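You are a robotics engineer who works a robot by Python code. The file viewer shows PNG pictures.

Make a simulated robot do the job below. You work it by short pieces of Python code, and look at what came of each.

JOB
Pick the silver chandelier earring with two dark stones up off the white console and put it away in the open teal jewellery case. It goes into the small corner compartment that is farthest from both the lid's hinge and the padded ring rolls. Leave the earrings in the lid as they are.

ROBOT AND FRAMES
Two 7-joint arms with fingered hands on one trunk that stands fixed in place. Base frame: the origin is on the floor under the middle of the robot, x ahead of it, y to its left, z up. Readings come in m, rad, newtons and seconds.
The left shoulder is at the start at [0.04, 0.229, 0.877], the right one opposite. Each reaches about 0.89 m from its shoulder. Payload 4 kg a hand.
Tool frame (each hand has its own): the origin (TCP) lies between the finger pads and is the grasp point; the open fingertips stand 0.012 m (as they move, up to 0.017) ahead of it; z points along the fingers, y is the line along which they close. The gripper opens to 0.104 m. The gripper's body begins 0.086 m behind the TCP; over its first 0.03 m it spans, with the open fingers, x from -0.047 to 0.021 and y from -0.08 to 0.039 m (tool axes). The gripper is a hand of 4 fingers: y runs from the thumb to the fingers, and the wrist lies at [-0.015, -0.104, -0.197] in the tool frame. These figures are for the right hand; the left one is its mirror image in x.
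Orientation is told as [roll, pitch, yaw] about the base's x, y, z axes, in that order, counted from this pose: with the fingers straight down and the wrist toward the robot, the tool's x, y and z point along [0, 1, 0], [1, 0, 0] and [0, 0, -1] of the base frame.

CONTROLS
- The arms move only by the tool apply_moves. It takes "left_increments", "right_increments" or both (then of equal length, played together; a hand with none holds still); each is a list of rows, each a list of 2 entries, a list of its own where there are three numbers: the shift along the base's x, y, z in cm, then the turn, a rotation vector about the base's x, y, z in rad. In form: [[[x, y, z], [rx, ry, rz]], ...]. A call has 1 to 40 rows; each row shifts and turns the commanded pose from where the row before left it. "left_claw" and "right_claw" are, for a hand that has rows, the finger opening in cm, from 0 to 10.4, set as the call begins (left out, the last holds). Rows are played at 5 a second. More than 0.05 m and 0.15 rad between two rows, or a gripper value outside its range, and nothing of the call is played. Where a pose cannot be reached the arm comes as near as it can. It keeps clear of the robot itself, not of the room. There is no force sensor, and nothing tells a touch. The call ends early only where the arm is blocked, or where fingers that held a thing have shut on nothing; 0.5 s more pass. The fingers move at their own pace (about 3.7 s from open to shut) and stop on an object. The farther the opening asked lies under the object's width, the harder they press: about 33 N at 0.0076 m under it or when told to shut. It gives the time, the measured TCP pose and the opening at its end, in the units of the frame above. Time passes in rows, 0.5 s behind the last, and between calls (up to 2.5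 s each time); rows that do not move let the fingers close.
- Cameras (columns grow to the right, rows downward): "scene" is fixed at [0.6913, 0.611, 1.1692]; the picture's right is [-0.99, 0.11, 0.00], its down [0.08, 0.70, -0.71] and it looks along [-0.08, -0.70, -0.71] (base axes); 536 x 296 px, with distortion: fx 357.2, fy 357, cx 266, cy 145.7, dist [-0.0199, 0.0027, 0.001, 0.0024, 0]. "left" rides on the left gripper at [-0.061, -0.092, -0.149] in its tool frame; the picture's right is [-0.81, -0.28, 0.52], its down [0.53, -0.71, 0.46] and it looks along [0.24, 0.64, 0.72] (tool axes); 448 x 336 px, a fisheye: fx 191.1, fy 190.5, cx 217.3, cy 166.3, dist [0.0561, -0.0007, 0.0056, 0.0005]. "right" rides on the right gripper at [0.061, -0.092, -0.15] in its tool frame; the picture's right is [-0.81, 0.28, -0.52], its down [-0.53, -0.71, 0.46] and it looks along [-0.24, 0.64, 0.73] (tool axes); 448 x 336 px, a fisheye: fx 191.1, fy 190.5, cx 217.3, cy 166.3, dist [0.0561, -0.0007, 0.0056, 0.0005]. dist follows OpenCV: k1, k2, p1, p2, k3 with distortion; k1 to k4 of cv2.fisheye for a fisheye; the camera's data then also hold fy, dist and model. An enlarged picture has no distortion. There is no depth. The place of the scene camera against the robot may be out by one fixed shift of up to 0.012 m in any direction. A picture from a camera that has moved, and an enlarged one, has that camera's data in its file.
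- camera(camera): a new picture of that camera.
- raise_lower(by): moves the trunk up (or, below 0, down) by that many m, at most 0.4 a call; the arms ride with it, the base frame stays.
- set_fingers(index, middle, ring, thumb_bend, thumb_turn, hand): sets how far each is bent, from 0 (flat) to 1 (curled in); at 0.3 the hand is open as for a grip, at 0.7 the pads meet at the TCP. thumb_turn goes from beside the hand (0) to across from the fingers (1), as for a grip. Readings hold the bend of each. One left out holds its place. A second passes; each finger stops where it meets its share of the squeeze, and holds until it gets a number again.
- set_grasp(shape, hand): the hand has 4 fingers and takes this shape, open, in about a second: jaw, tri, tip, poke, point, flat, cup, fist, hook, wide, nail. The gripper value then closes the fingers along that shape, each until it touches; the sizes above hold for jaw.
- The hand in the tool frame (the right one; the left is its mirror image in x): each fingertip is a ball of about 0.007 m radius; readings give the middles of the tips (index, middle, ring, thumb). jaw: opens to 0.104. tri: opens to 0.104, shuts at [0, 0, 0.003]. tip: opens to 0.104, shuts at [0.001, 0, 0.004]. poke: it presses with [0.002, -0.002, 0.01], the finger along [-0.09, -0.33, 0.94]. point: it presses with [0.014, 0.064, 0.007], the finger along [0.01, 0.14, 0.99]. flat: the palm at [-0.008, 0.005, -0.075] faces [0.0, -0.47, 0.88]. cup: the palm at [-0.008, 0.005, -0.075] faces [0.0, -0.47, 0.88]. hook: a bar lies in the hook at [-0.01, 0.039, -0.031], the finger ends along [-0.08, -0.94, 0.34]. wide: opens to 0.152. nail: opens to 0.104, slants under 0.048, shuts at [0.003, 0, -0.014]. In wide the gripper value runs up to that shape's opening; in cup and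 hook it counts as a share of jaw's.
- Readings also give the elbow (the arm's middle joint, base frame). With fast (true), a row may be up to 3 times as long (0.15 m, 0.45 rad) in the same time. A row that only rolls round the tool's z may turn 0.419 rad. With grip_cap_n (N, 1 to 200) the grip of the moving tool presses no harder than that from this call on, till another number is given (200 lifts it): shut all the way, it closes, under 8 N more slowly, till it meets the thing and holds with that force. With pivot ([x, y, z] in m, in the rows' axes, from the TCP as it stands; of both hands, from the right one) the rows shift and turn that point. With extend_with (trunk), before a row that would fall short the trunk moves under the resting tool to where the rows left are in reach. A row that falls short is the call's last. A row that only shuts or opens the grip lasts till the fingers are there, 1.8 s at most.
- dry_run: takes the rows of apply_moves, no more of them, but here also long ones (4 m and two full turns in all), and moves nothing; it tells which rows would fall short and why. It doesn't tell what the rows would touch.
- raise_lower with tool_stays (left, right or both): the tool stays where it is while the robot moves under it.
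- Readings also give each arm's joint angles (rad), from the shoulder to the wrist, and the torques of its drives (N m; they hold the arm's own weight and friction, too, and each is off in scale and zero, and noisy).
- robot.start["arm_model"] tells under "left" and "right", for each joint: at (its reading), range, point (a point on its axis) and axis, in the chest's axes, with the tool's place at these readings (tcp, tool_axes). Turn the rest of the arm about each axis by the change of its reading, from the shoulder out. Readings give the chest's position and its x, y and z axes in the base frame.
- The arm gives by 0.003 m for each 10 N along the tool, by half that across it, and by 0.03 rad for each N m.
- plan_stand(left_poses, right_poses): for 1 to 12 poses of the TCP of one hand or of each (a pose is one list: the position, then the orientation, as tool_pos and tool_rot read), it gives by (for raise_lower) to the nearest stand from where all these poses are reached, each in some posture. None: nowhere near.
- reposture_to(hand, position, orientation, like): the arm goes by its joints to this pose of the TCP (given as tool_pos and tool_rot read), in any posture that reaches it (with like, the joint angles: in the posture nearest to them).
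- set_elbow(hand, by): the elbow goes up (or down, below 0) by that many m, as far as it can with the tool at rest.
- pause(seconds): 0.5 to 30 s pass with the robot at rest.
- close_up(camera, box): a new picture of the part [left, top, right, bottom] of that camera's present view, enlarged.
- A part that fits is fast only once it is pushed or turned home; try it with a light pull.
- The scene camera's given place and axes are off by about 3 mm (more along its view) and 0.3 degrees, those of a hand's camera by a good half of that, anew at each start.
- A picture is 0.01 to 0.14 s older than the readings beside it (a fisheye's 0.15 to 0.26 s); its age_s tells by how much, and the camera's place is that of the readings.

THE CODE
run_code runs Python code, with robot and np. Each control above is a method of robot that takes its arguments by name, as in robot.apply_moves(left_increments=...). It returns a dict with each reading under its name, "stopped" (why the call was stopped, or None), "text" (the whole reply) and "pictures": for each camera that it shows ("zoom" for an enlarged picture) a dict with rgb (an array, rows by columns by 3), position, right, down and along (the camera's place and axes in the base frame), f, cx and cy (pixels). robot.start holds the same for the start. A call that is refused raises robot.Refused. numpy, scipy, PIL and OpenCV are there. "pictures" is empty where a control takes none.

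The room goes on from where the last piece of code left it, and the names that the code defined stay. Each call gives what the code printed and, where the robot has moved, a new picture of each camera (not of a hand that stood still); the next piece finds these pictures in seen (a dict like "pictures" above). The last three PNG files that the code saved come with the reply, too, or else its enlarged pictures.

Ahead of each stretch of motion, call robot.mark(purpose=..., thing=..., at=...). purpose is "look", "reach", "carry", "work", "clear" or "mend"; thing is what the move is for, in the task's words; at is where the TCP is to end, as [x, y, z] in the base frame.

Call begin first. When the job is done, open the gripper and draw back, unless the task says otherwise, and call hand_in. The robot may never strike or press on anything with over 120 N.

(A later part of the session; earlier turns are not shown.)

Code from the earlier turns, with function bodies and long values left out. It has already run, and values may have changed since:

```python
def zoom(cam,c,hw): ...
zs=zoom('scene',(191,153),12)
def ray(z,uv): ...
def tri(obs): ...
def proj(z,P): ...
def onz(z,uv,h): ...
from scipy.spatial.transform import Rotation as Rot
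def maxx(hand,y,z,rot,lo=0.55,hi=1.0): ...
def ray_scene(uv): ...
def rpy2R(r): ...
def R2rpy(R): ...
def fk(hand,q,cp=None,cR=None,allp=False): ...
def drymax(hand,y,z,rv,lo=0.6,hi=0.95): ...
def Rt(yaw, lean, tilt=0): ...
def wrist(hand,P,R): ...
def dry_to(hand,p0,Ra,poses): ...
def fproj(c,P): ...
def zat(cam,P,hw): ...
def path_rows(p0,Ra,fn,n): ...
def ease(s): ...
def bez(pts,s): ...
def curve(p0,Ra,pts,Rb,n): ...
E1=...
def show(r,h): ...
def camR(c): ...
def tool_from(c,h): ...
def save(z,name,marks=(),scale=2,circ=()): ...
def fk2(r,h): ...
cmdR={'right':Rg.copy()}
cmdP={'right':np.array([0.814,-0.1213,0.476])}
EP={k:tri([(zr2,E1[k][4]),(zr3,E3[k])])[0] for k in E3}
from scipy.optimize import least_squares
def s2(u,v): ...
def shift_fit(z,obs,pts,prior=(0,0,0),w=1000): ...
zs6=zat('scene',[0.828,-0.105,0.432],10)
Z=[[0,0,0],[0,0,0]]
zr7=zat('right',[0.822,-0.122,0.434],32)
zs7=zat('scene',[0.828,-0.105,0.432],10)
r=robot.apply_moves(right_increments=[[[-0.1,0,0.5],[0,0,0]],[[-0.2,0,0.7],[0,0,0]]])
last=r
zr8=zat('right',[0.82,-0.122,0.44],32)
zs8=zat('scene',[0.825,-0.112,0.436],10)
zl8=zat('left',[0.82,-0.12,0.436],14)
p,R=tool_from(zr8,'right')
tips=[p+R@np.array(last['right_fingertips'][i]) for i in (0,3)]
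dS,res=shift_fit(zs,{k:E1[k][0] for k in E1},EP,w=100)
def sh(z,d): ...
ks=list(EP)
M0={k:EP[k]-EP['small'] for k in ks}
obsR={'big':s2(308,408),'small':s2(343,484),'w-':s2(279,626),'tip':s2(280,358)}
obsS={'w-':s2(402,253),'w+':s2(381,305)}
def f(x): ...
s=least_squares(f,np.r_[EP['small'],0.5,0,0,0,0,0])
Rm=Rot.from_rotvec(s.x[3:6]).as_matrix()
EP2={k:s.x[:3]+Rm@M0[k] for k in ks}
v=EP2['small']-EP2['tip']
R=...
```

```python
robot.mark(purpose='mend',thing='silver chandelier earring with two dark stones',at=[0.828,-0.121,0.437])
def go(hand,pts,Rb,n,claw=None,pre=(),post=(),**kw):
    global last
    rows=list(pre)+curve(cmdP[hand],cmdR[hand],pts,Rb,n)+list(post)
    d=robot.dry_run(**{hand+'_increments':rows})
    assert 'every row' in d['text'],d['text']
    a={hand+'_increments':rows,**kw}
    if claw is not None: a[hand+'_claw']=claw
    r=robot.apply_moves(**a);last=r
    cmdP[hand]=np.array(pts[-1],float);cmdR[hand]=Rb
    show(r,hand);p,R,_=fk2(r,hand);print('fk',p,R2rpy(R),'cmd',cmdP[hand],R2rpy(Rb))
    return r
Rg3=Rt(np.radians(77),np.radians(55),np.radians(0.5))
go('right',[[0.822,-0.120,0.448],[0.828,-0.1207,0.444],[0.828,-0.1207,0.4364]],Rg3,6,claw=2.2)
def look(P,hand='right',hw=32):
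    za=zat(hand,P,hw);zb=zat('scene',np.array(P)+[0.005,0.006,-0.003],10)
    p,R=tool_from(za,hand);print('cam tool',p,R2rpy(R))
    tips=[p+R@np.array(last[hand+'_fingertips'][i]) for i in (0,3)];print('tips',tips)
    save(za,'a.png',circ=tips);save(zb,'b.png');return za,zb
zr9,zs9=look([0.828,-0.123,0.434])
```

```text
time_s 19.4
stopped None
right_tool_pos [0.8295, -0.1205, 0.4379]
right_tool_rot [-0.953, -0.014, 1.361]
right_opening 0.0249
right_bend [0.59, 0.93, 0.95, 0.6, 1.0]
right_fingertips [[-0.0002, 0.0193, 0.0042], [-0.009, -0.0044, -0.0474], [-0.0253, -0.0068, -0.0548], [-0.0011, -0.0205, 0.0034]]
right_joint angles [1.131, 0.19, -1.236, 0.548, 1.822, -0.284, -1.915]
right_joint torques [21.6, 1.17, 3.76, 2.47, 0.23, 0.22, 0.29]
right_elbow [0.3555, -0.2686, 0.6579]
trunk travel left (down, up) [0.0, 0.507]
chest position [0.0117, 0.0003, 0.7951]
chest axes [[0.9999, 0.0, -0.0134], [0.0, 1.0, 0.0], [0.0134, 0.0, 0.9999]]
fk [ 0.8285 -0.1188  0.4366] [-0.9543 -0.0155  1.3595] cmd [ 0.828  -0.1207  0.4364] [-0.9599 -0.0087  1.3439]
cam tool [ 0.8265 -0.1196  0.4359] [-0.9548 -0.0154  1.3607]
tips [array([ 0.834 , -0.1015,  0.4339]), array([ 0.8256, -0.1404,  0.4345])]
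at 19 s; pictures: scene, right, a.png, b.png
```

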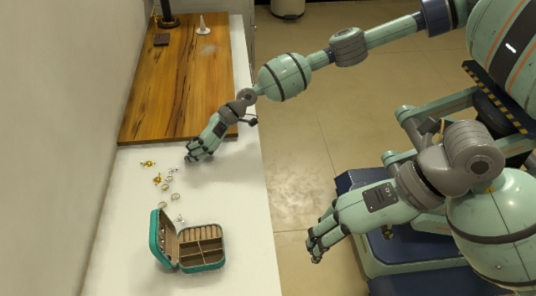

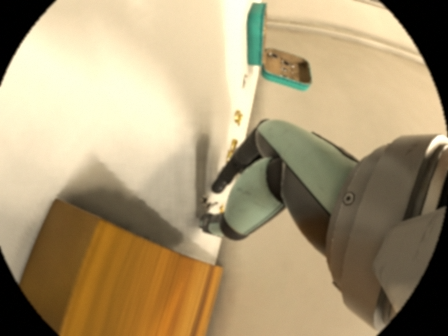

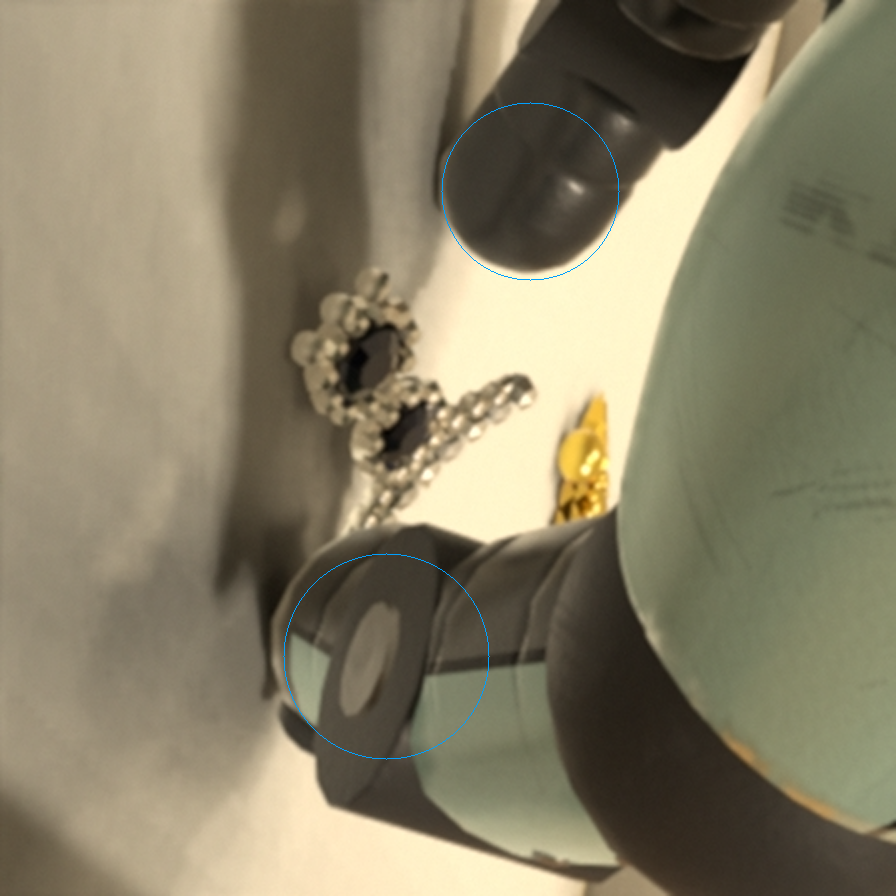

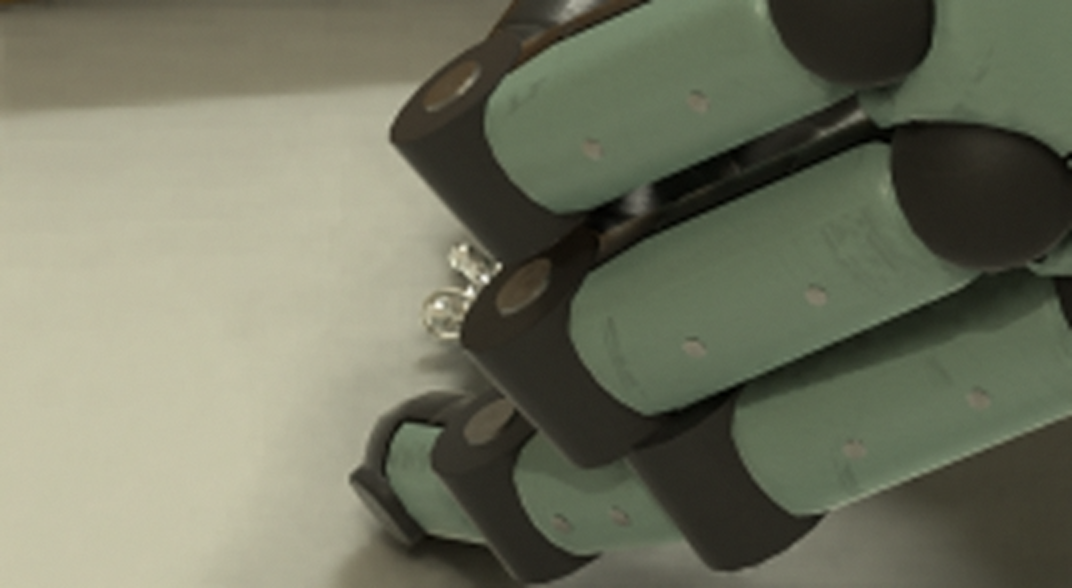

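```python
print('index by scene',onz(sh(zs9,dS),s2(437,462),0.4345))
r=robot.apply_moves(right_increments=[[[-0.04,-0.1,0],[0,0,0]],[[-0.03,-0.1,0],[0,0,0]]]+[Z]*5,right_claw=0.35,grip_cap_n=2);last=r;show(r,'right')
cmdP['right']+=[-0.0007,-0.002,0]
zr10,zs10=look([0.828,-0.123,0.434])
```

```text
index by scene [ 0.8357 -0.0997  0.4345]
time_s 21.0
stopped None
right_tool_pos [0.8279, -0.1218, 0.4366]
right_tool_rot [-0.953, -0.014, 1.361]
right_opening 0.0158
right_bend [0.65, 0.96, 0.98, 0.63, 1.0]
right_fingertips [[0.0006, 0.0133, 0.0041], [-0.0073, -0.0039, -0.0524], [-0.0251, -0.0063, -0.0591], [-0.0001, -0.0139, 0.0022]]
right_joint angles [1.131, 0.201, -1.243, 0.56, 1.817, -0.283, -1.902]
right_joint torques [21.06, 1.87, 4.67, 2.01, 0.35, 0.17, 0.22]
right_elbow [0.3534, -0.2677, 0.6585]
trunk travel left (down, up) [0.0, 0.507]
chest position [0.0117, 0.0003, 0.795]
chest axes [[0.9999, 0.0, -0.0134], [0.0, 1.0, -0.0001], [0.0134, 0.0001, 0.9999]]
cam tool [ 0.8271 -0.1214  0.4359] [-0.9551 -0.0129  1.3603]
tips [array([ 0.8328, -0.109 ,  0.4332]), array([ 0.826 , -0.1353,  0.4345])]
at 21 s; pictures: scene, right, a.png, b.png
```

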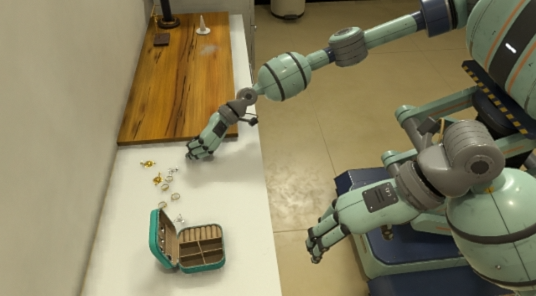

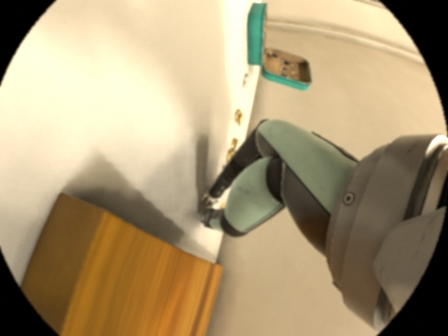

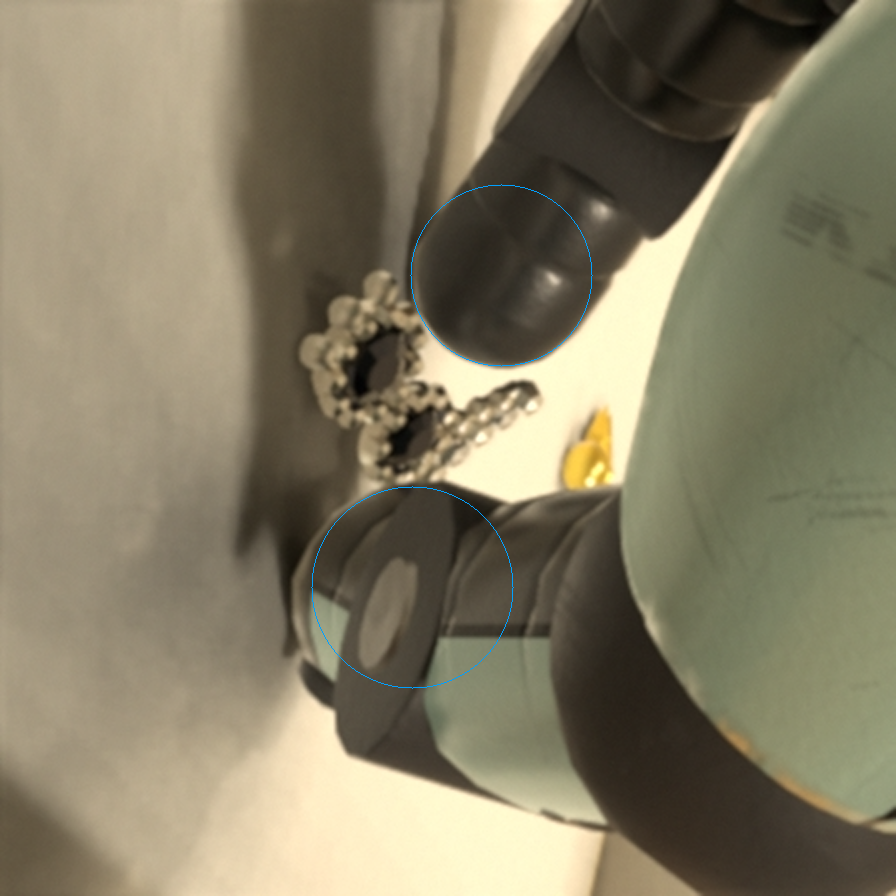

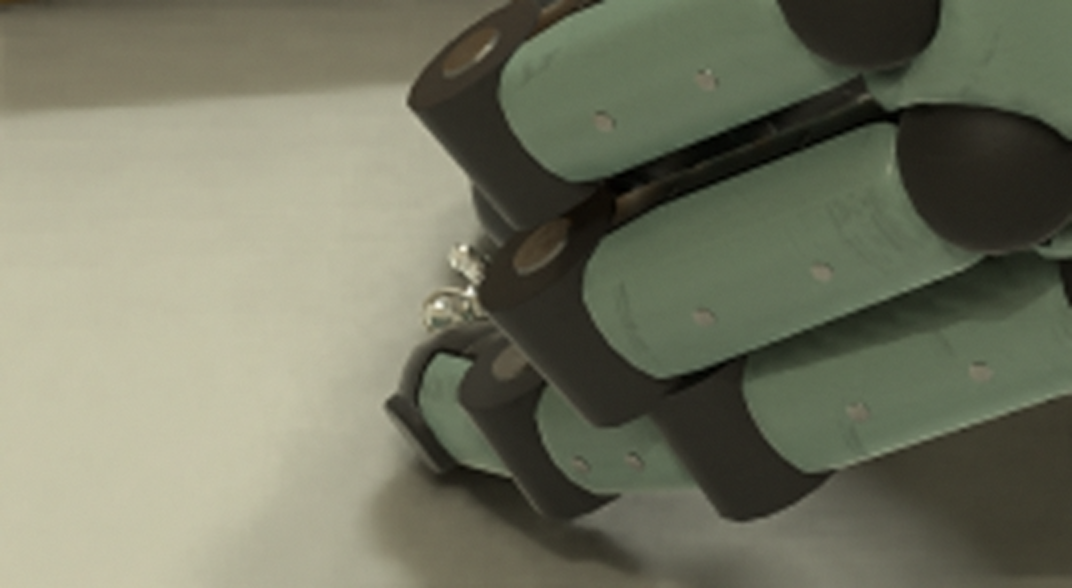

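```python
r=robot.pause(seconds=1.0);last=r;show(r,'right')
zr11,zs11=look([0.828,-0.123,0.434])
```

```text
time_s 22.0
stopped None
right_tool_pos [0.8279, -0.122, 0.4366]
right_tool_rot [-0.953, -0.014, 1.361]
right_opening 0.0145
right_bend [0.67, 0.96, 0.98, 0.65, 1.0]
right_fingertips [[0.0015, 0.0107, 0.0037], [-0.0073, -0.0039, -0.0524], [-0.0251, -0.0063, -0.0591], [-0.0006, -0.0143, 0.0017]]
right_joint angles [1.131, 0.201, -1.241, 0.56, 1.817, -0.283, -1.904]
right_joint torques [21.21, 1.44, 4.12, 1.66, 0.26, 0.11, 0.3]
right_elbow [0.3534, -0.2677, 0.6585]
trunk travel left (down, up) [0.0, 0.507]
chest position [0.0116, 0.0004, 0.795]
chest axes [[0.9999, 0.0, -0.0133], [0.0, 1.0, -0.0001], [0.0133, 0.0001, 0.9999]]
cam tool [ 0.827  -0.1215  0.436 ] [-0.9553 -0.0133  1.3602]
tips [array([ 0.8313, -0.1114,  0.4327]), array([ 0.8257, -0.1358,  0.4353])]
at 22 s; pictures: scene, a.png, b.png
```

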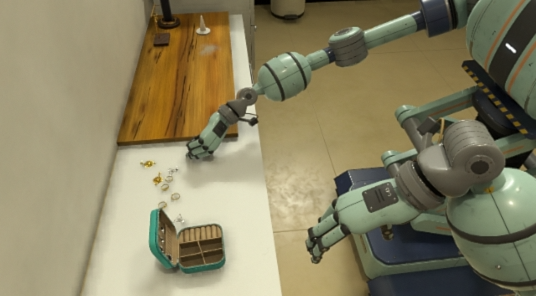

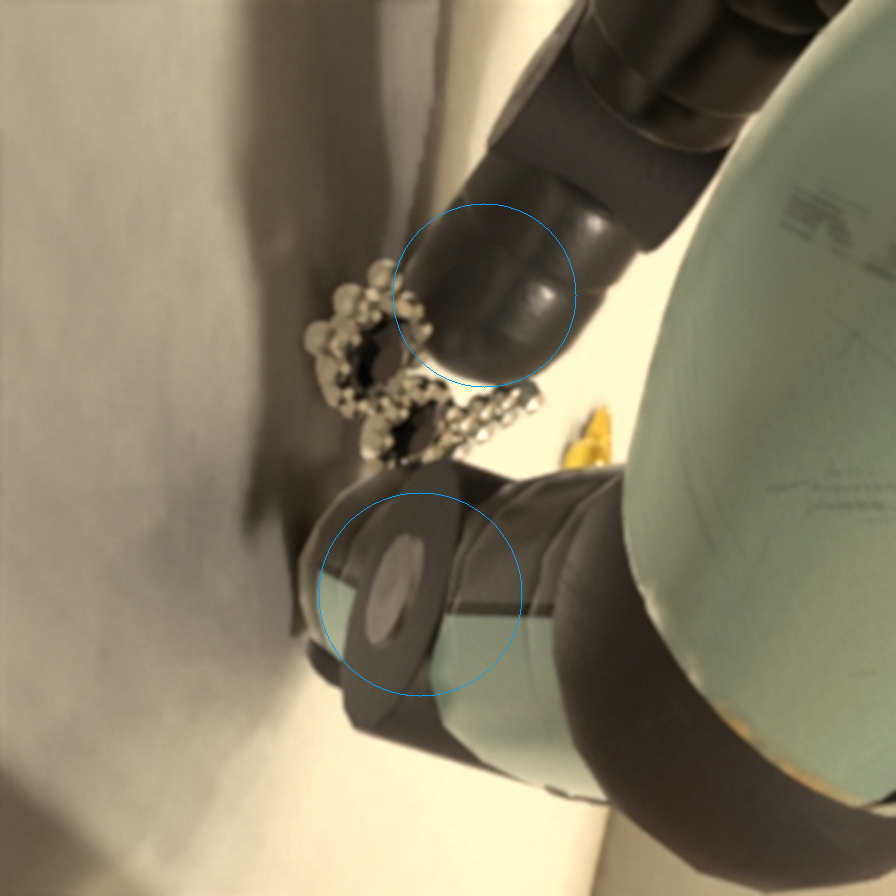

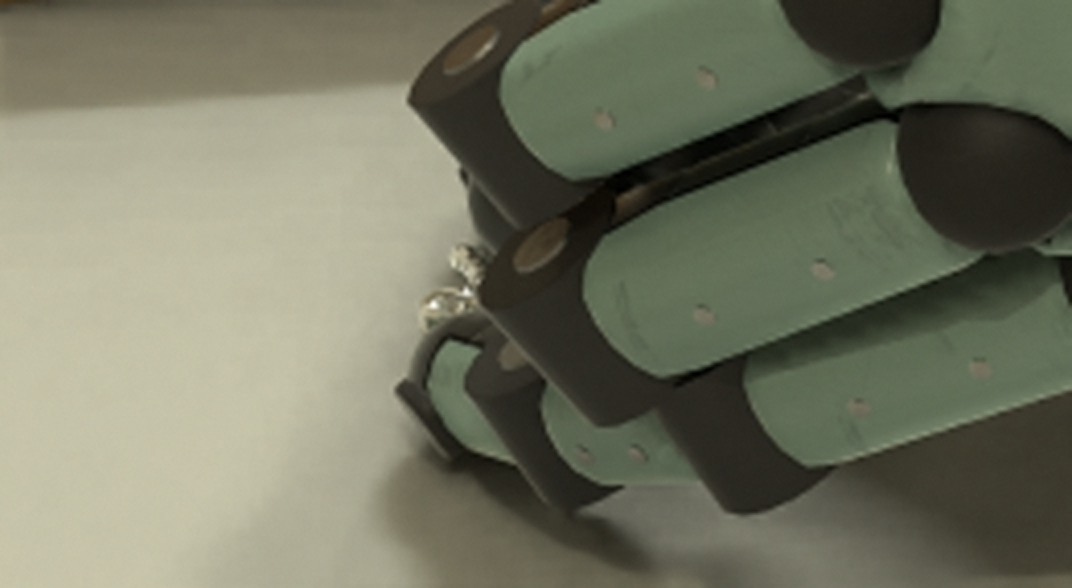

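```python
r=robot.apply_moves(right_increments=[[[0,0,0.03],[0,0,0]]]+[Z]*4,right_claw=0.2,grip_cap_n=3.5);last=r;show(r,'right')
cmdP['right']+=[0,0,0.0003]
zr12,zs12=look([0.828,-0.123,0.434])
```

```text
time_s 23.3
stopped None
right_tool_pos [0.8279, -0.1216, 0.4369]
right_tool_rot [-0.953, -0.016, 1.361]
right_opening 0.0101
right_bend [0.68, 0.98, 0.99, 0.66, 1.0]
right_fingertips [[0.0006, 0.0091, 0.0031], [-0.0084, -0.0039, -0.0542], [-0.0251, -0.0063, -0.0613], [0.0003, -0.0108, 0.001]]
right_joint angles [1.131, 0.201, -1.241, 0.56, 1.817, -0.283, -1.904]
right_joint torques [20.61, 1.96, 4.25, 1.86, 0.27, 0.05, 0.26]
right_elbow [0.3534, -0.2677, 0.6585]
trunk travel left (down, up) [0.0, 0.507]
chest position [0.0116, 0.0004, 0.795]
chest axes [[0.9999, 0.0, -0.0133], [0.0, 1.0, -0.0001], [0.0133, 0.0001, 0.9999]]
cam tool [ 0.827  -0.1211  0.4362] [-0.9555 -0.014   1.3606]
tips [array([ 0.831 , -0.1126,  0.434 ]), array([ 0.8253, -0.1318,  0.4352])]
at 23 s; pictures: scene, right, a.png, b.png
```

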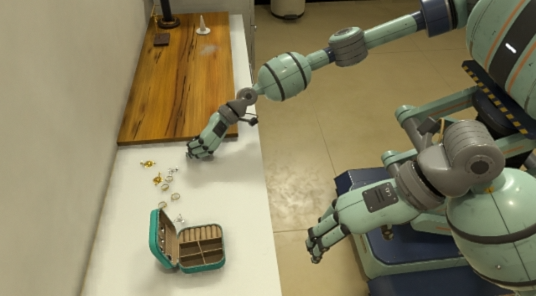

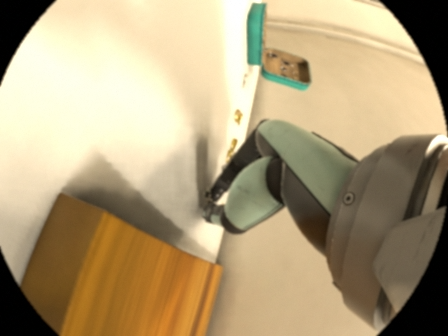

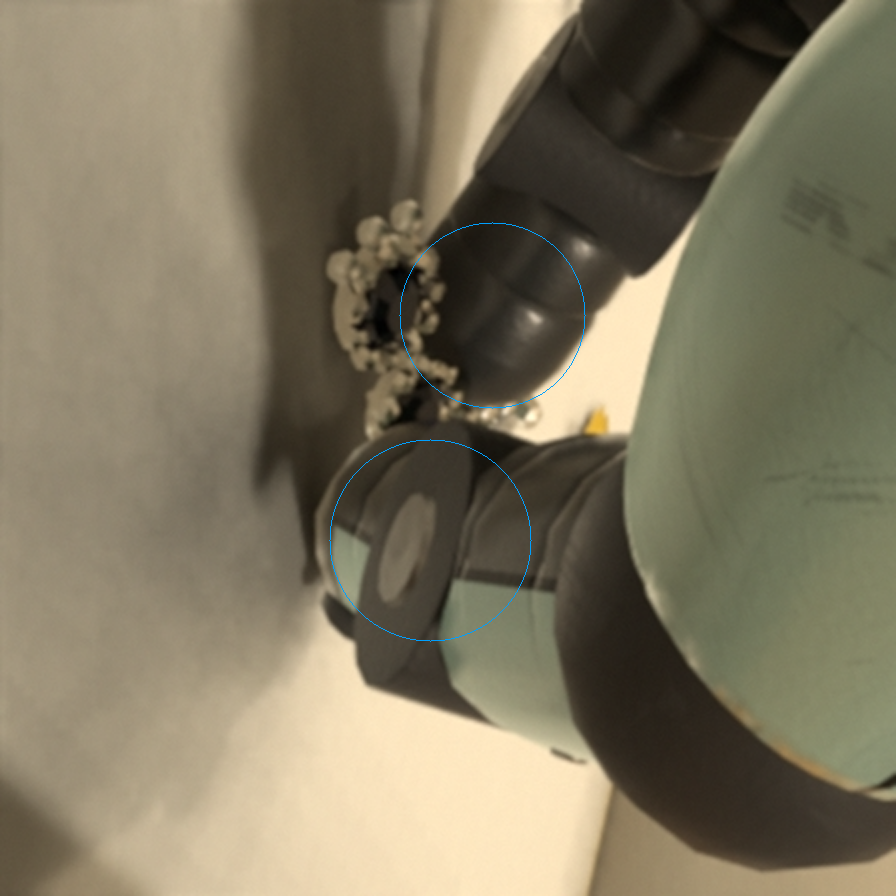

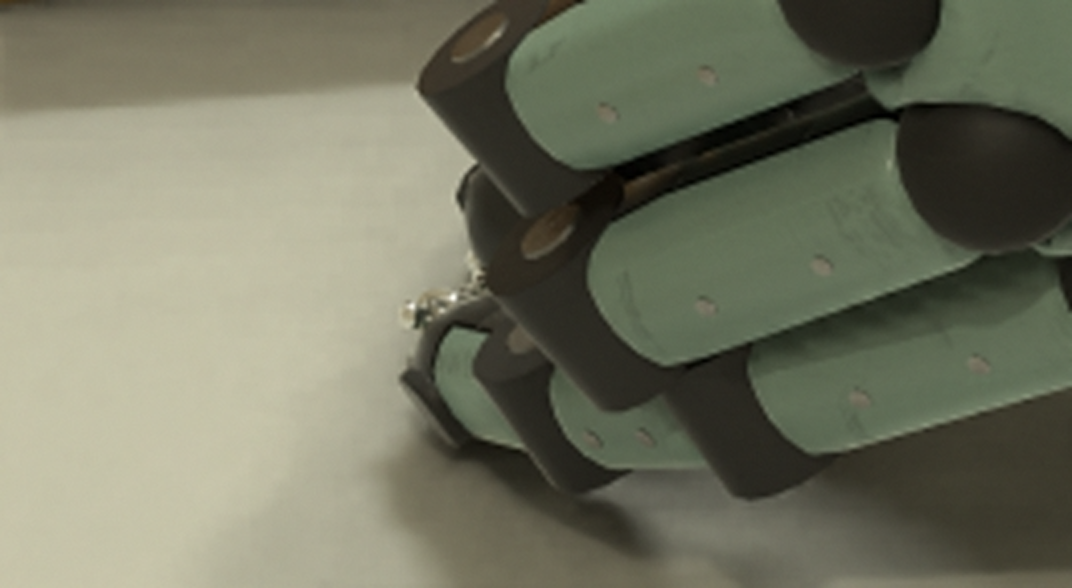

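```python
robot.mark(purpose='carry',thing='silver chandelier earring with two dark stones',at=[0.70,0.04,0.44])
r=robot.apply_moves(right_increments=[Z]*3+[[[-0.05,0,0.1],[0,0,0]],[[-0.1,0,0.2],[0,0,0]],[[-0.15,0,0.3],[0,0,0]]]);last=r;show(r,'right')
cmdP['right']+=[-0.003,0,0.006]
zr13,zs13=look([0.825,-0.123,0.438])
```

```text
time_s 25.0
stopped None
right_tool_pos [0.8244, -0.1213, 0.4412]
right_tool_rot [-0.951, -0.014, 1.36]
right_opening 0.0085
right_bend [0.7, 0.97, 0.99, 0.67, 1.0]
right_fingertips [[0.0013, 0.0077, 0.0021], [-0.0084, -0.0039, -0.0542], [-0.0251, -0.0063, -0.0613], [0.0008, -0.0093, 0.002]]
right_joint angles [1.15, 0.243, -1.325, 0.641, 1.754, -0.255, -1.752]
right_joint torques [22.6, 1.41, 5.26, 1.99, 0.23, 0.52, 0.21]
right_elbow [0.3537, -0.2837, 0.6655]
trunk travel left (down, up) [0.0, 0.507]
chest position [0.0119, 0.0003, 0.795]
chest axes [[0.9999, 0.0, -0.0138], [0.0, 1.0, 0.0], [0.0138, 0.0, 0.9999]]
cam tool [ 0.8238 -0.1204  0.4418] [-0.952  -0.0145  1.3601]
tips [array([ 0.8263, -0.1131,  0.4396]), array([ 0.823 , -0.1297,  0.4398])]
at 25 s; pictures: scene, right, a.png, b.png
```

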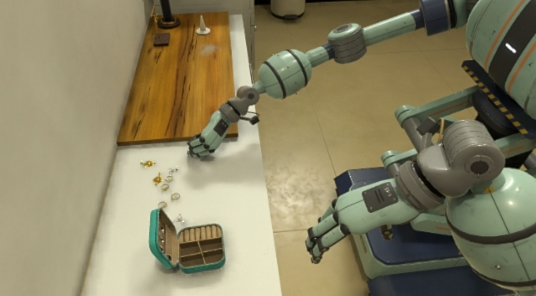

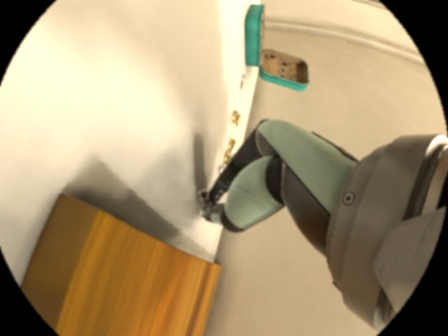

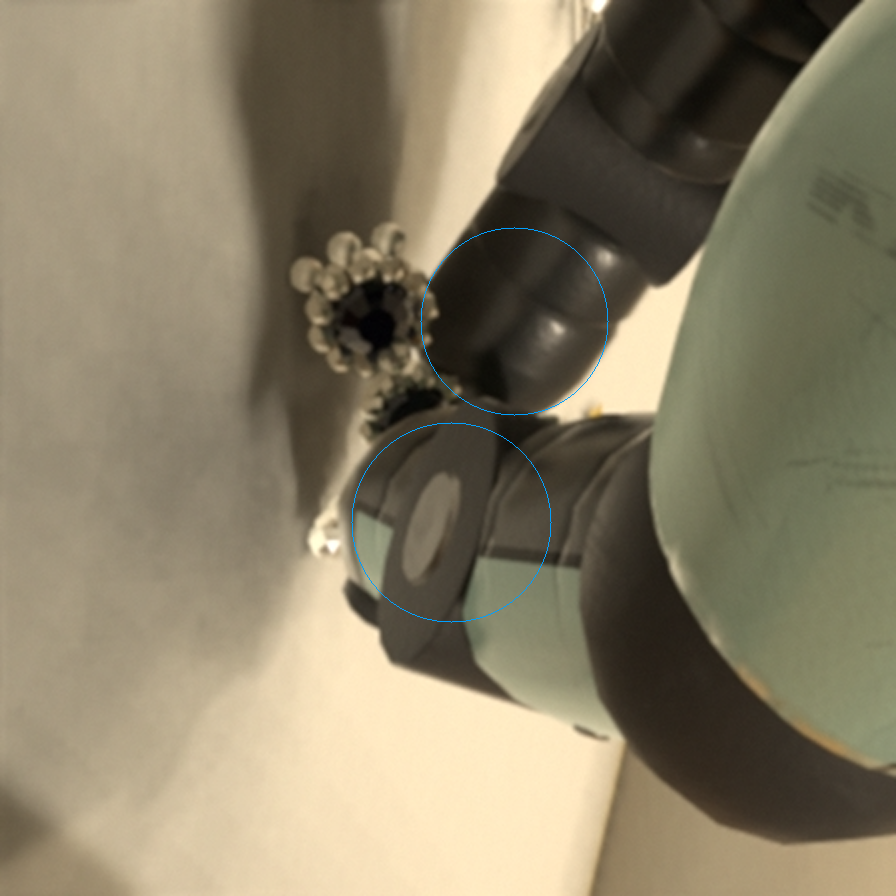

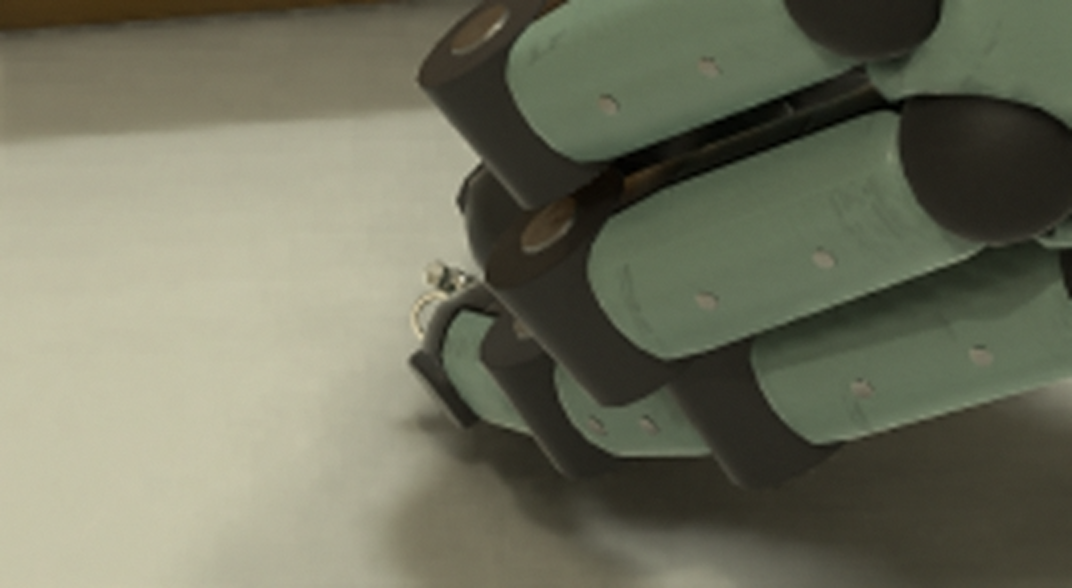

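```python
cmdP['left']=np.array([0.5312,0.3306,0.6725]);cmdR['left']=rpy2R([0,0,0])
print(robot.dry_run(left_increments=[Z])['text'])
def ok(hand,pts,Rb,n=25):
    t=robot.dry_run(**{hand+'_increments':curve(cmdP[hand],cmdR[hand],pts,Rb,n)})['text'].split('\n')[0]
    return 'ok' if 'every' in t else t[t.find('('):][:60]
print('right to compartment',[ok('right',[[0.7,0.0,0.5],[0.76,0.215,0.47]],Rt(np.radians(y),np.radians(l),np.radians(t))) for y,l,t in ((100,60,0),(32,0,40),(60,40,30))])
for spot in ([0.69,0.0],[0.69,0.04],[0.69,0.07],[0.70,0.04]):
    print('R',spot,[(y,ok('right',[[spot[0],spot[1],0.437]],Rt(np.radians(y),np.radians(55),0.01))) for y in (100,115,125,135,145)])
    out=[]
    for y in (-30,-40,-50,-60):
        lo,hi=-0.04,0.08
        for i in range(6):
            m=(lo+hi)/2
            if ok('left',[[spot[0]+m,spot[1],0.55],[spot[0]+m,spot[1],0.42]],Rt(np.radians(y),0,0))=='ok': lo=m
            else: hi=m
        out.append((y,round(lo*1000)))
    print('L',spot,out)
```

```text
every row is in reach
left fingertips at the last pose, as now bent (base frame): [[0.588, 0.325, 0.67], [0.589, 0.342, 0.669], [0.59, 0.359, 0.673], [0.471, 0.331, 0.671]]
right to compartment ['(row 21: the arm is stretched; short by 0.007 m and 0.0 rad;', '(row 22: joint 2 at its end (1 is at the shoulder); short by', '(row 22: joint 2 at its end (1 is at the shoulder); short by']
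R [0.69, 0.0] [(100, 'ok'), (115, 'ok'), (125, 'ok'), (135, 'ok'), (145, '(row 16: the arm is stretched; short by 0.005 m and 0.035 ra')]
L [0.69, 0.0] [(-30, 56), (-40, 44), (-50, 35), (-60, 18)]
R [0.69, 0.04] [(100, 'ok'), (115, 'ok'), (125, 'ok'), (135, 'ok'), (145, '(row 16: the arm is stretched; short by 0.005 m and 0.035 ra')]
L [0.69, 0.04] [(-30, 63), (-40, 52), (-50, 42), (-60, 26)]
R [0.69, 0.07] [(100, 'ok'), (115, 'ok'), (125, 'ok'), (135, '(row 24: the arm is stretched; short by 0.003 m and 0.017 ra'), (145, '(row 16: the arm is stretched; short by 0.012 m and 0.07 rad')]
L [0.69, 0.07] [(-30, 67), (-40, 58), (-50, 44), (-60, 29)]
R [0.7, 0.04] [(100, 'ok'), (115, 'ok'), (125, 'ok'), (135, '(row 20: the arm is stretched; short by 0.006 m and 0.035 ra'), (145, '(row 15: the arm is stretched; short by 0.009 m and 0.07 rad')]
L [0.7, 0.04] [(-30, 52), (-40, 42), (-50, 29), (-60, 18)]
at 25 s; pictures: scene
```

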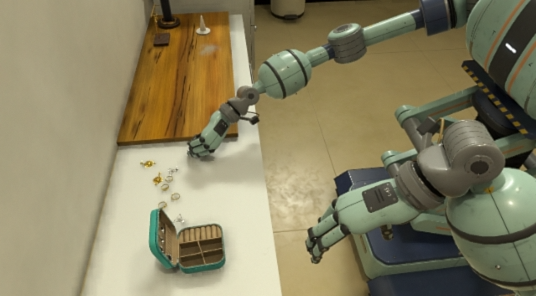

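```python
robot.mark(purpose='carry',thing='silver chandelier earring with two dark stones',at=[0.702,0.03,0.439])
Rs=Rt(np.radians(124),np.radians(55),np.radians(0.5))
go('right',[[0.795,-0.105,0.456],[0.712,0.005,0.456],[0.702,0.03,0.4405]],Rs,16)
zr14,zs14=look([0.703,0.031,0.436])
zl14=zat('left',[0.703,0.031,0.436],16);save(zl14,'c.png')
```

```text
time_s 26.7
stopped stopped in row 7 (right hand): the held thing left the tool; the commanded pose is now the measured one
right_tool_pos [0.7815, -0.0824, 0.4509]
right_tool_rot [-0.962, -0.016, 1.614]
right_opening 0.0
right_bend [0.69, 0.94, 0.96, 0.7, 1.0]
right_fingertips [[0.002, 0.0034, 0.0034], [-0.009, -0.004, -0.0492], [-0.0244, -0.0072, -0.0574], [0.0001, -0.0073, 0.0027]]
right_joint angles [1.079, 0.337, -1.206, 0.871, 1.82, -0.41, -1.986]
right_joint torques [21.73, 1.19, 6.43, 2.77, 0.47, 0.27, 0.26]
right_elbow [0.339, -0.3161, 0.646]
trunk travel left (down, up) [0.0, 0.507]
chest position [0.0119, 0.0003, 0.795]
chest axes [[0.9999, 0.0, -0.0138], [0.0, 1.0, 0.0], [0.0138, 0.0, 0.9999]]
fk [ 0.7821 -0.0828  0.4514] [-0.9617 -0.0136  1.6113] cmd [0.702  0.03   0.4405] [-0.9599 -0.0087  2.1642]
cam tool [ 0.781  -0.083   0.4531] [-0.9611 -0.0149  1.6153]
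tips [array([ 0.7825, -0.0795,  0.4496]), array([ 0.7835, -0.0902,  0.4514])]
at 27 s; pictures: scene, right, a.png, b.png, c.png
```

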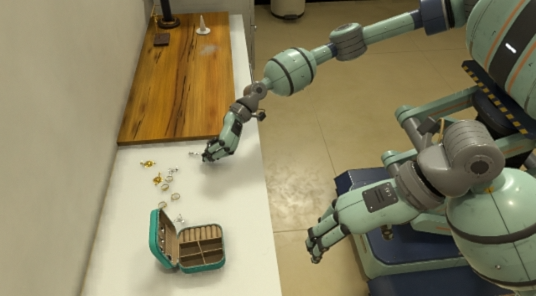

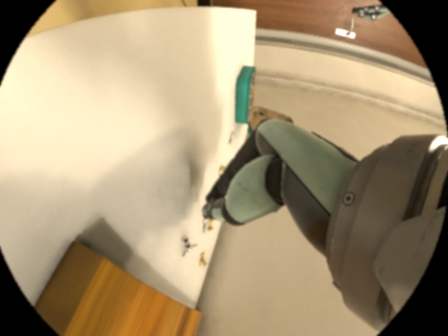

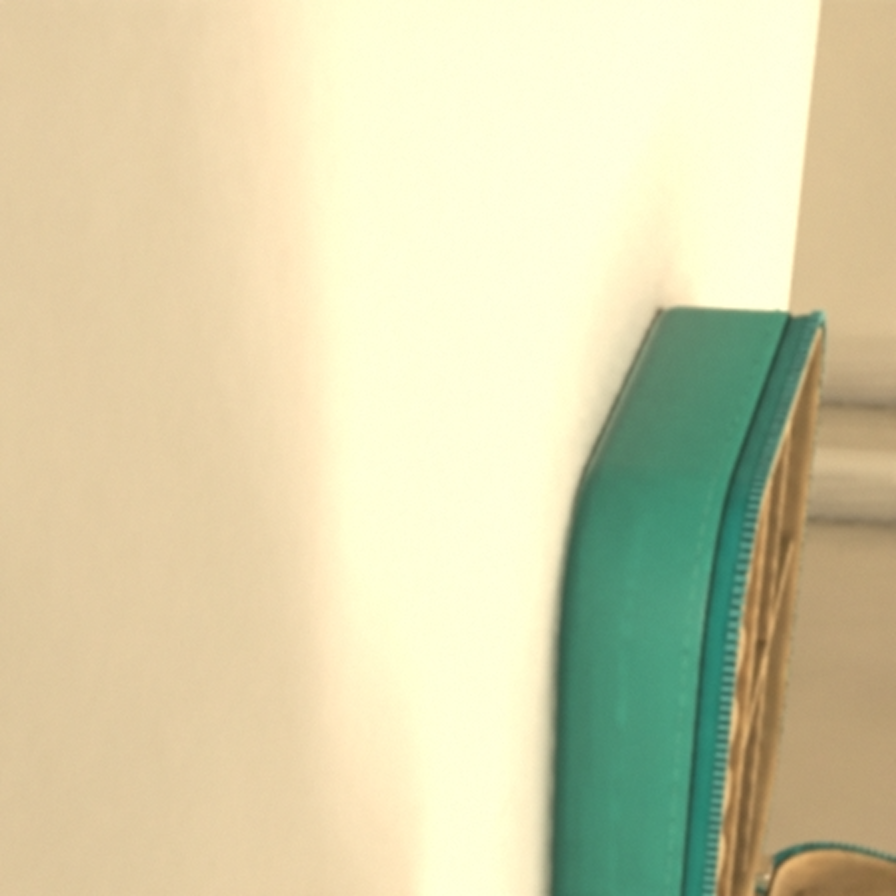

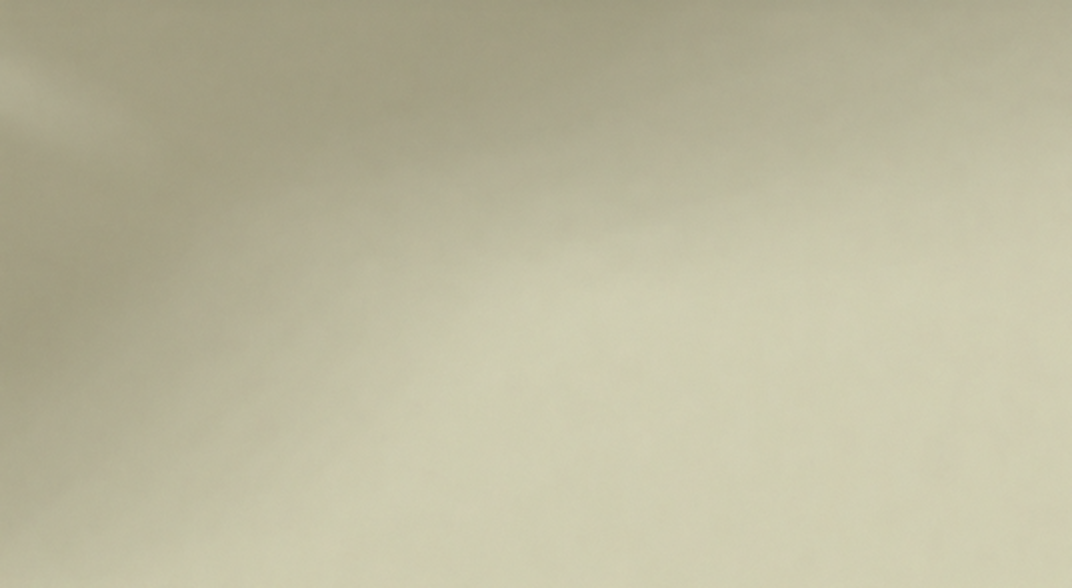

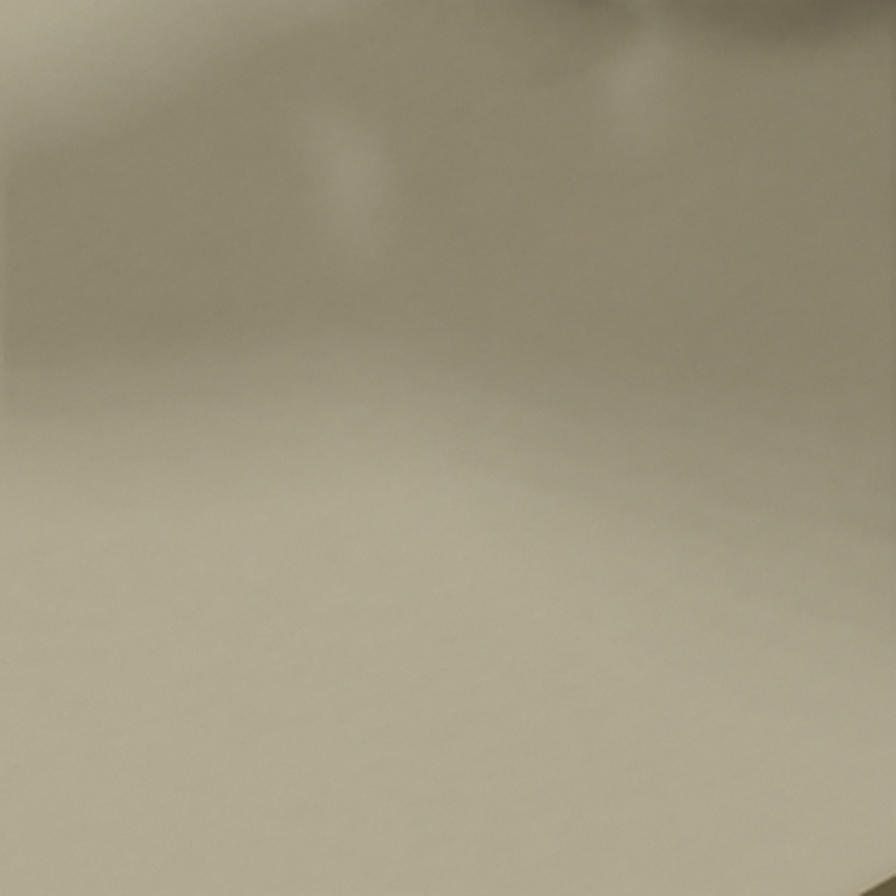

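```python
cmdP['right']=np.array([0.7817,-0.0827,0.4515]);cmdR['right']=rpy2R([-0.9615,-0.015,1.6135])
print(robot.dry_run(right_increments=[Z])['text'],[cmdP['right']+cmdR['right']@np.array(t) for t in last['right_fingertips']])
P=[0.818,-0.12,0.432]
zr15=zat('right',P,24);zs15=zat('scene',P,10);zl15=zat('left',P,14)
for z,n in ((zr15,'a.png'),(zs15,'b.png'),(zl15,'c.png')): save(z,n)
```

```text
every row is in reach
right fingertips at the last pose, as now bent (base frame): [[0.785, -0.078, 0.447], [0.748, -0.088, 0.487], [0.751, -0.091, 0.504], [0.786, -0.089, 0.45]] [array([ 0.7832, -0.0792,  0.448 ]), array([ 0.7467, -0.0887,  0.487 ]), array([ 0.749 , -0.0921,  0.5042]), array([ 0.7842, -0.0899,  0.4498])]
at 27 s; pictures: scene, a.png, b.png, c.png
```

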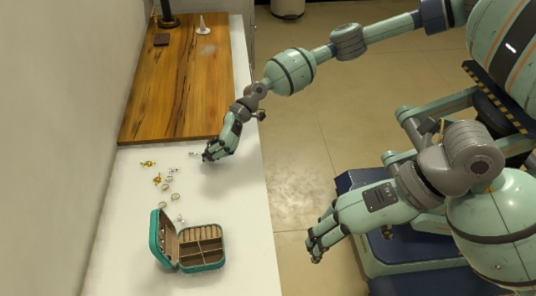

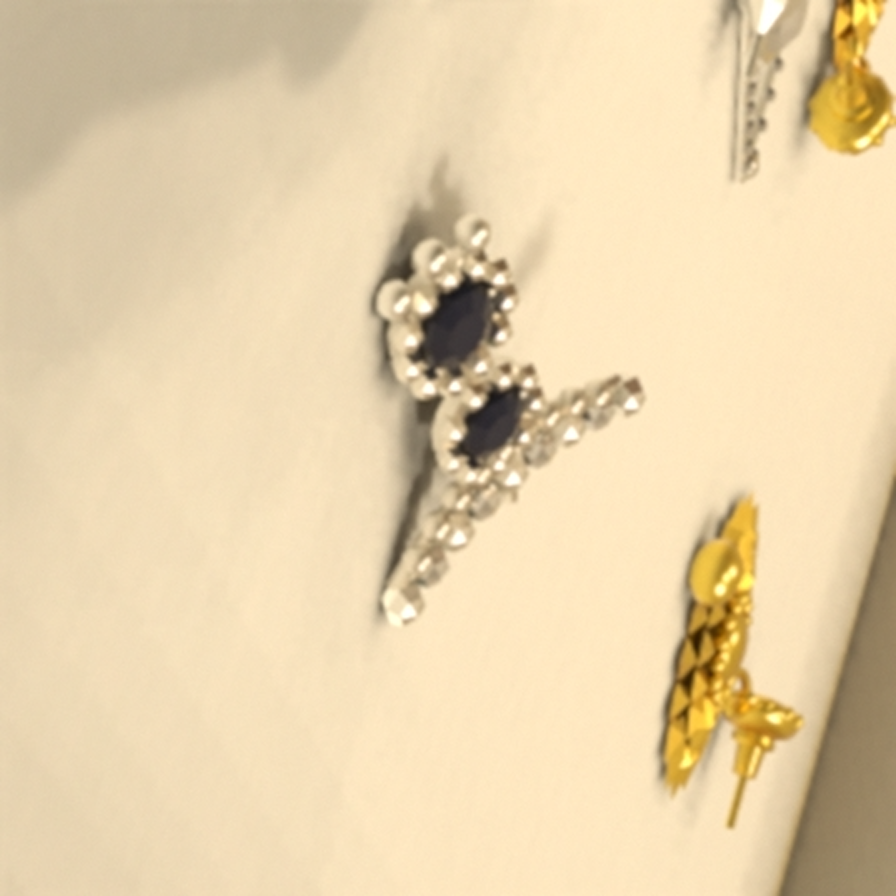

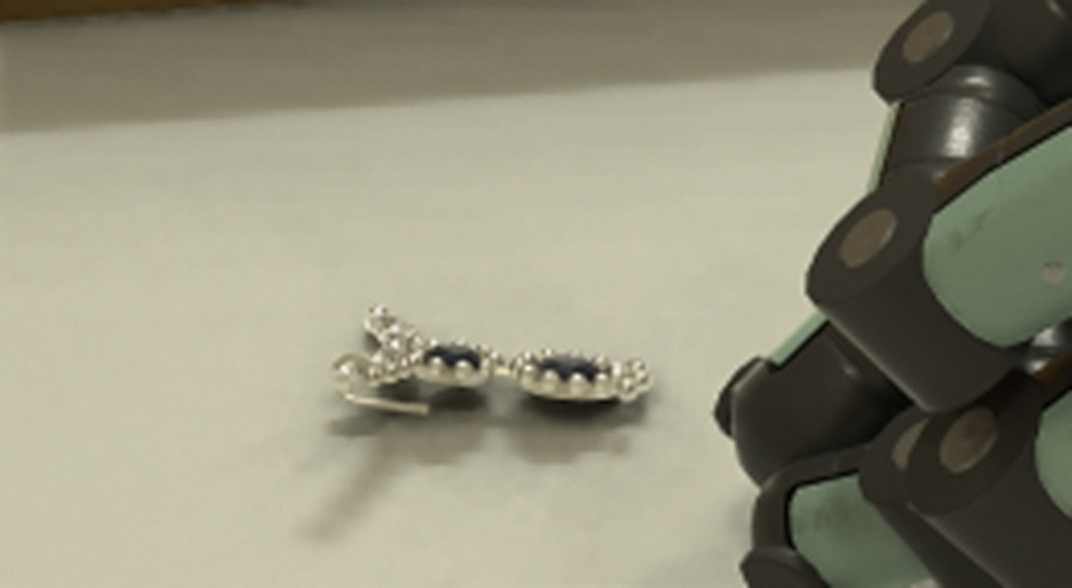

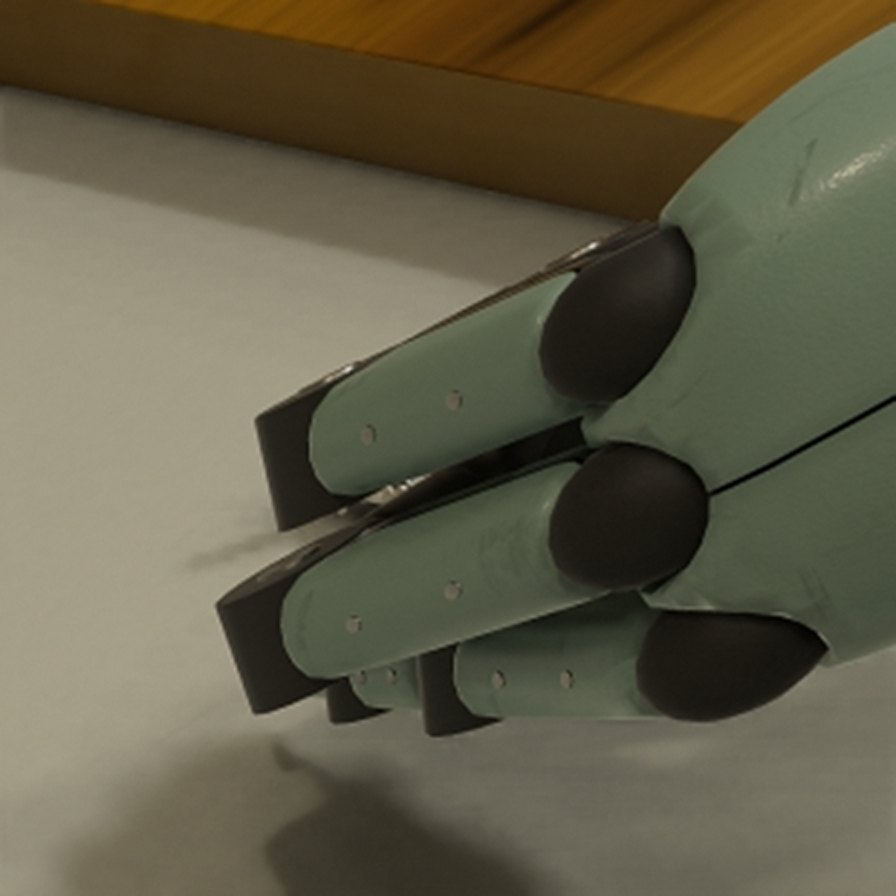

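```python
def fit_earring(obs,x0,prior=None):
    # obs: list of (zoom,{name:uv},free_shift)
    nf=sum(o[2] for o in obs)
    def f(x):
        Rm=Rot.from_rotvec(x[3:6]).as_matrix();P={k:x[:3]+Rm@M0[k] for k in ks};out=[];j=6
        for z,o,fr in obs:
            d=np.zeros(3)
            if fr: d=x[j:j+3];j+=3;out.append(500*d)
            out+=[proj(sh(z,d),P[k])-o[k] for k in o]
        out.append([3000*(min(P['w-'][2],P['w+'][2],P['tip'][2])-0.4286)])
        return np.concatenate(out)
    s=least_squares(f,np.r_[x0,np.zeros(3*nf)])
    Rm=Rot.from_rotvec(s.x[3:6]).as_matrix();E={k:s.x[:3]+Rm@M0[k] for k in ks}
    v=E['small']-E['tip'];print(s.x,np.round(s.fun,1));print(E,'azimuth',np.degrees(np.arctan2(v[1],v[0])))
    return E,s.x
EP3,x3=fit_earring([(sh(zs15,dS),{'big':s2(565,372),'small':s2(455,357),'w-':s2(378,320),'w+':s2(347,372),'tip':s2(643,380)},0),
 (zr15,{'big':s2(457,322),'small':s2(492,425),'w-':s2(401,606),'w+':s2(629,393),'tip':s2(430,256)},1)],np.r_[0.825,-0.12,0.432,0.45,0.1,-0.1])
neck=EP3['small']+(EP3['big']-EP3['small'])*0.42;print('neck',neck)
# first try: command (0.8213,-0.1194) put the pinch centre at (0.8226,-0.122)
Pt=np.array([neck[0]-0.0013,neck[1]+0.001+0.0022,0.4364]);print(Pt)
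robot.mark(purpose='mend',thing='silver chandelier earring with two dark stones',at=[round(float(a),3) for a in Pt])
cmdP['right']=cmdP['right']+[0.0015,0.0008,-0.0003]
Rg4=Rt(np.radians(84),np.radians(56),np.radians(0.3))
go('right',[[0.797,-0.113,0.456],[Pt[0],Pt[1],0.455],Pt],Rg4,10,claw=2.0,grip_cap_n=5)
zr16,zs16=look([neck[0],neck[1],0.434])
```

```text
[ 0.8212 -0.118   0.4324  0.3885  0.0873 -0.2364 -0.0022  0.0001  0.0001] [ 1.  -0.1 -1.8  0.3 -2.  -0.3 -0.   1.   2.7 -1.  -1.1  0.1  0.  -0.1
  0.4  0.5 -0.9 -0.2  0.3 -0.1  1.4 -0.2 -1.1 -0.2]
{'big': array([ 0.8102, -0.1163,  0.431 ]), 'small': array([ 0.8212, -0.118 ,  0.4324]), 'w-': array([ 0.8297, -0.1279,  0.4285]), 'w+': array([ 0.8301, -0.111 ,  0.4384]), 'tip': array([ 0.8024, -0.1155,  0.4301])} azimuth -7.664131810911888
neck [ 0.8166 -0.1173  0.4318]
[ 0.8153 -0.1141  0.4364]
time_s 29.2
stopped None
right_tool_pos [0.8142, -0.1155, 0.4352]
right_tool_rot [-0.98, -0.002, 1.467]
right_opening 0.0196
right_bend [0.62, 0.93, 0.95, 0.63, 1.0]
right_fingertips [[0.0008, 0.0178, 0.0041], [-0.0086, -0.0039, -0.0468], [-0.0252, -0.0069, -0.0558], [-0.0013, -0.0184, 0.0029]]
right_joint angles [1.079, 0.25, -1.145, 0.661, 1.815, -0.351, -2.042]
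right_joint torques [22.45, 1.95, 5.24, 3.25, 0.33, 0.36, 0.2]
right_elbow [0.3459, -0.2905, 0.644]
trunk travel left (down, up) [0.0, 0.507]
chest position [0.0118, 0.0003, 0.795]
chest axes [[0.9999, 0.0, -0.0136], [0.0, 1.0, 0.0], [0.0136, 0.0, 0.9999]]
fk [ 0.8142 -0.1157  0.4364] [-0.9799 -0.0022  1.465 ] cmd [ 0.8153 -0.1141  0.4364] [-0.9774 -0.0052  1.4661]
cam tool [ 0.8146 -0.1154  0.4375] [-0.9828 -0.0031  1.4671]
tips [array([ 0.8194, -0.098 ,  0.4347]), array([ 0.8158, -0.1341,  0.437 ])]
at 29 s; pictures: scene, right, a.png, b.png
```

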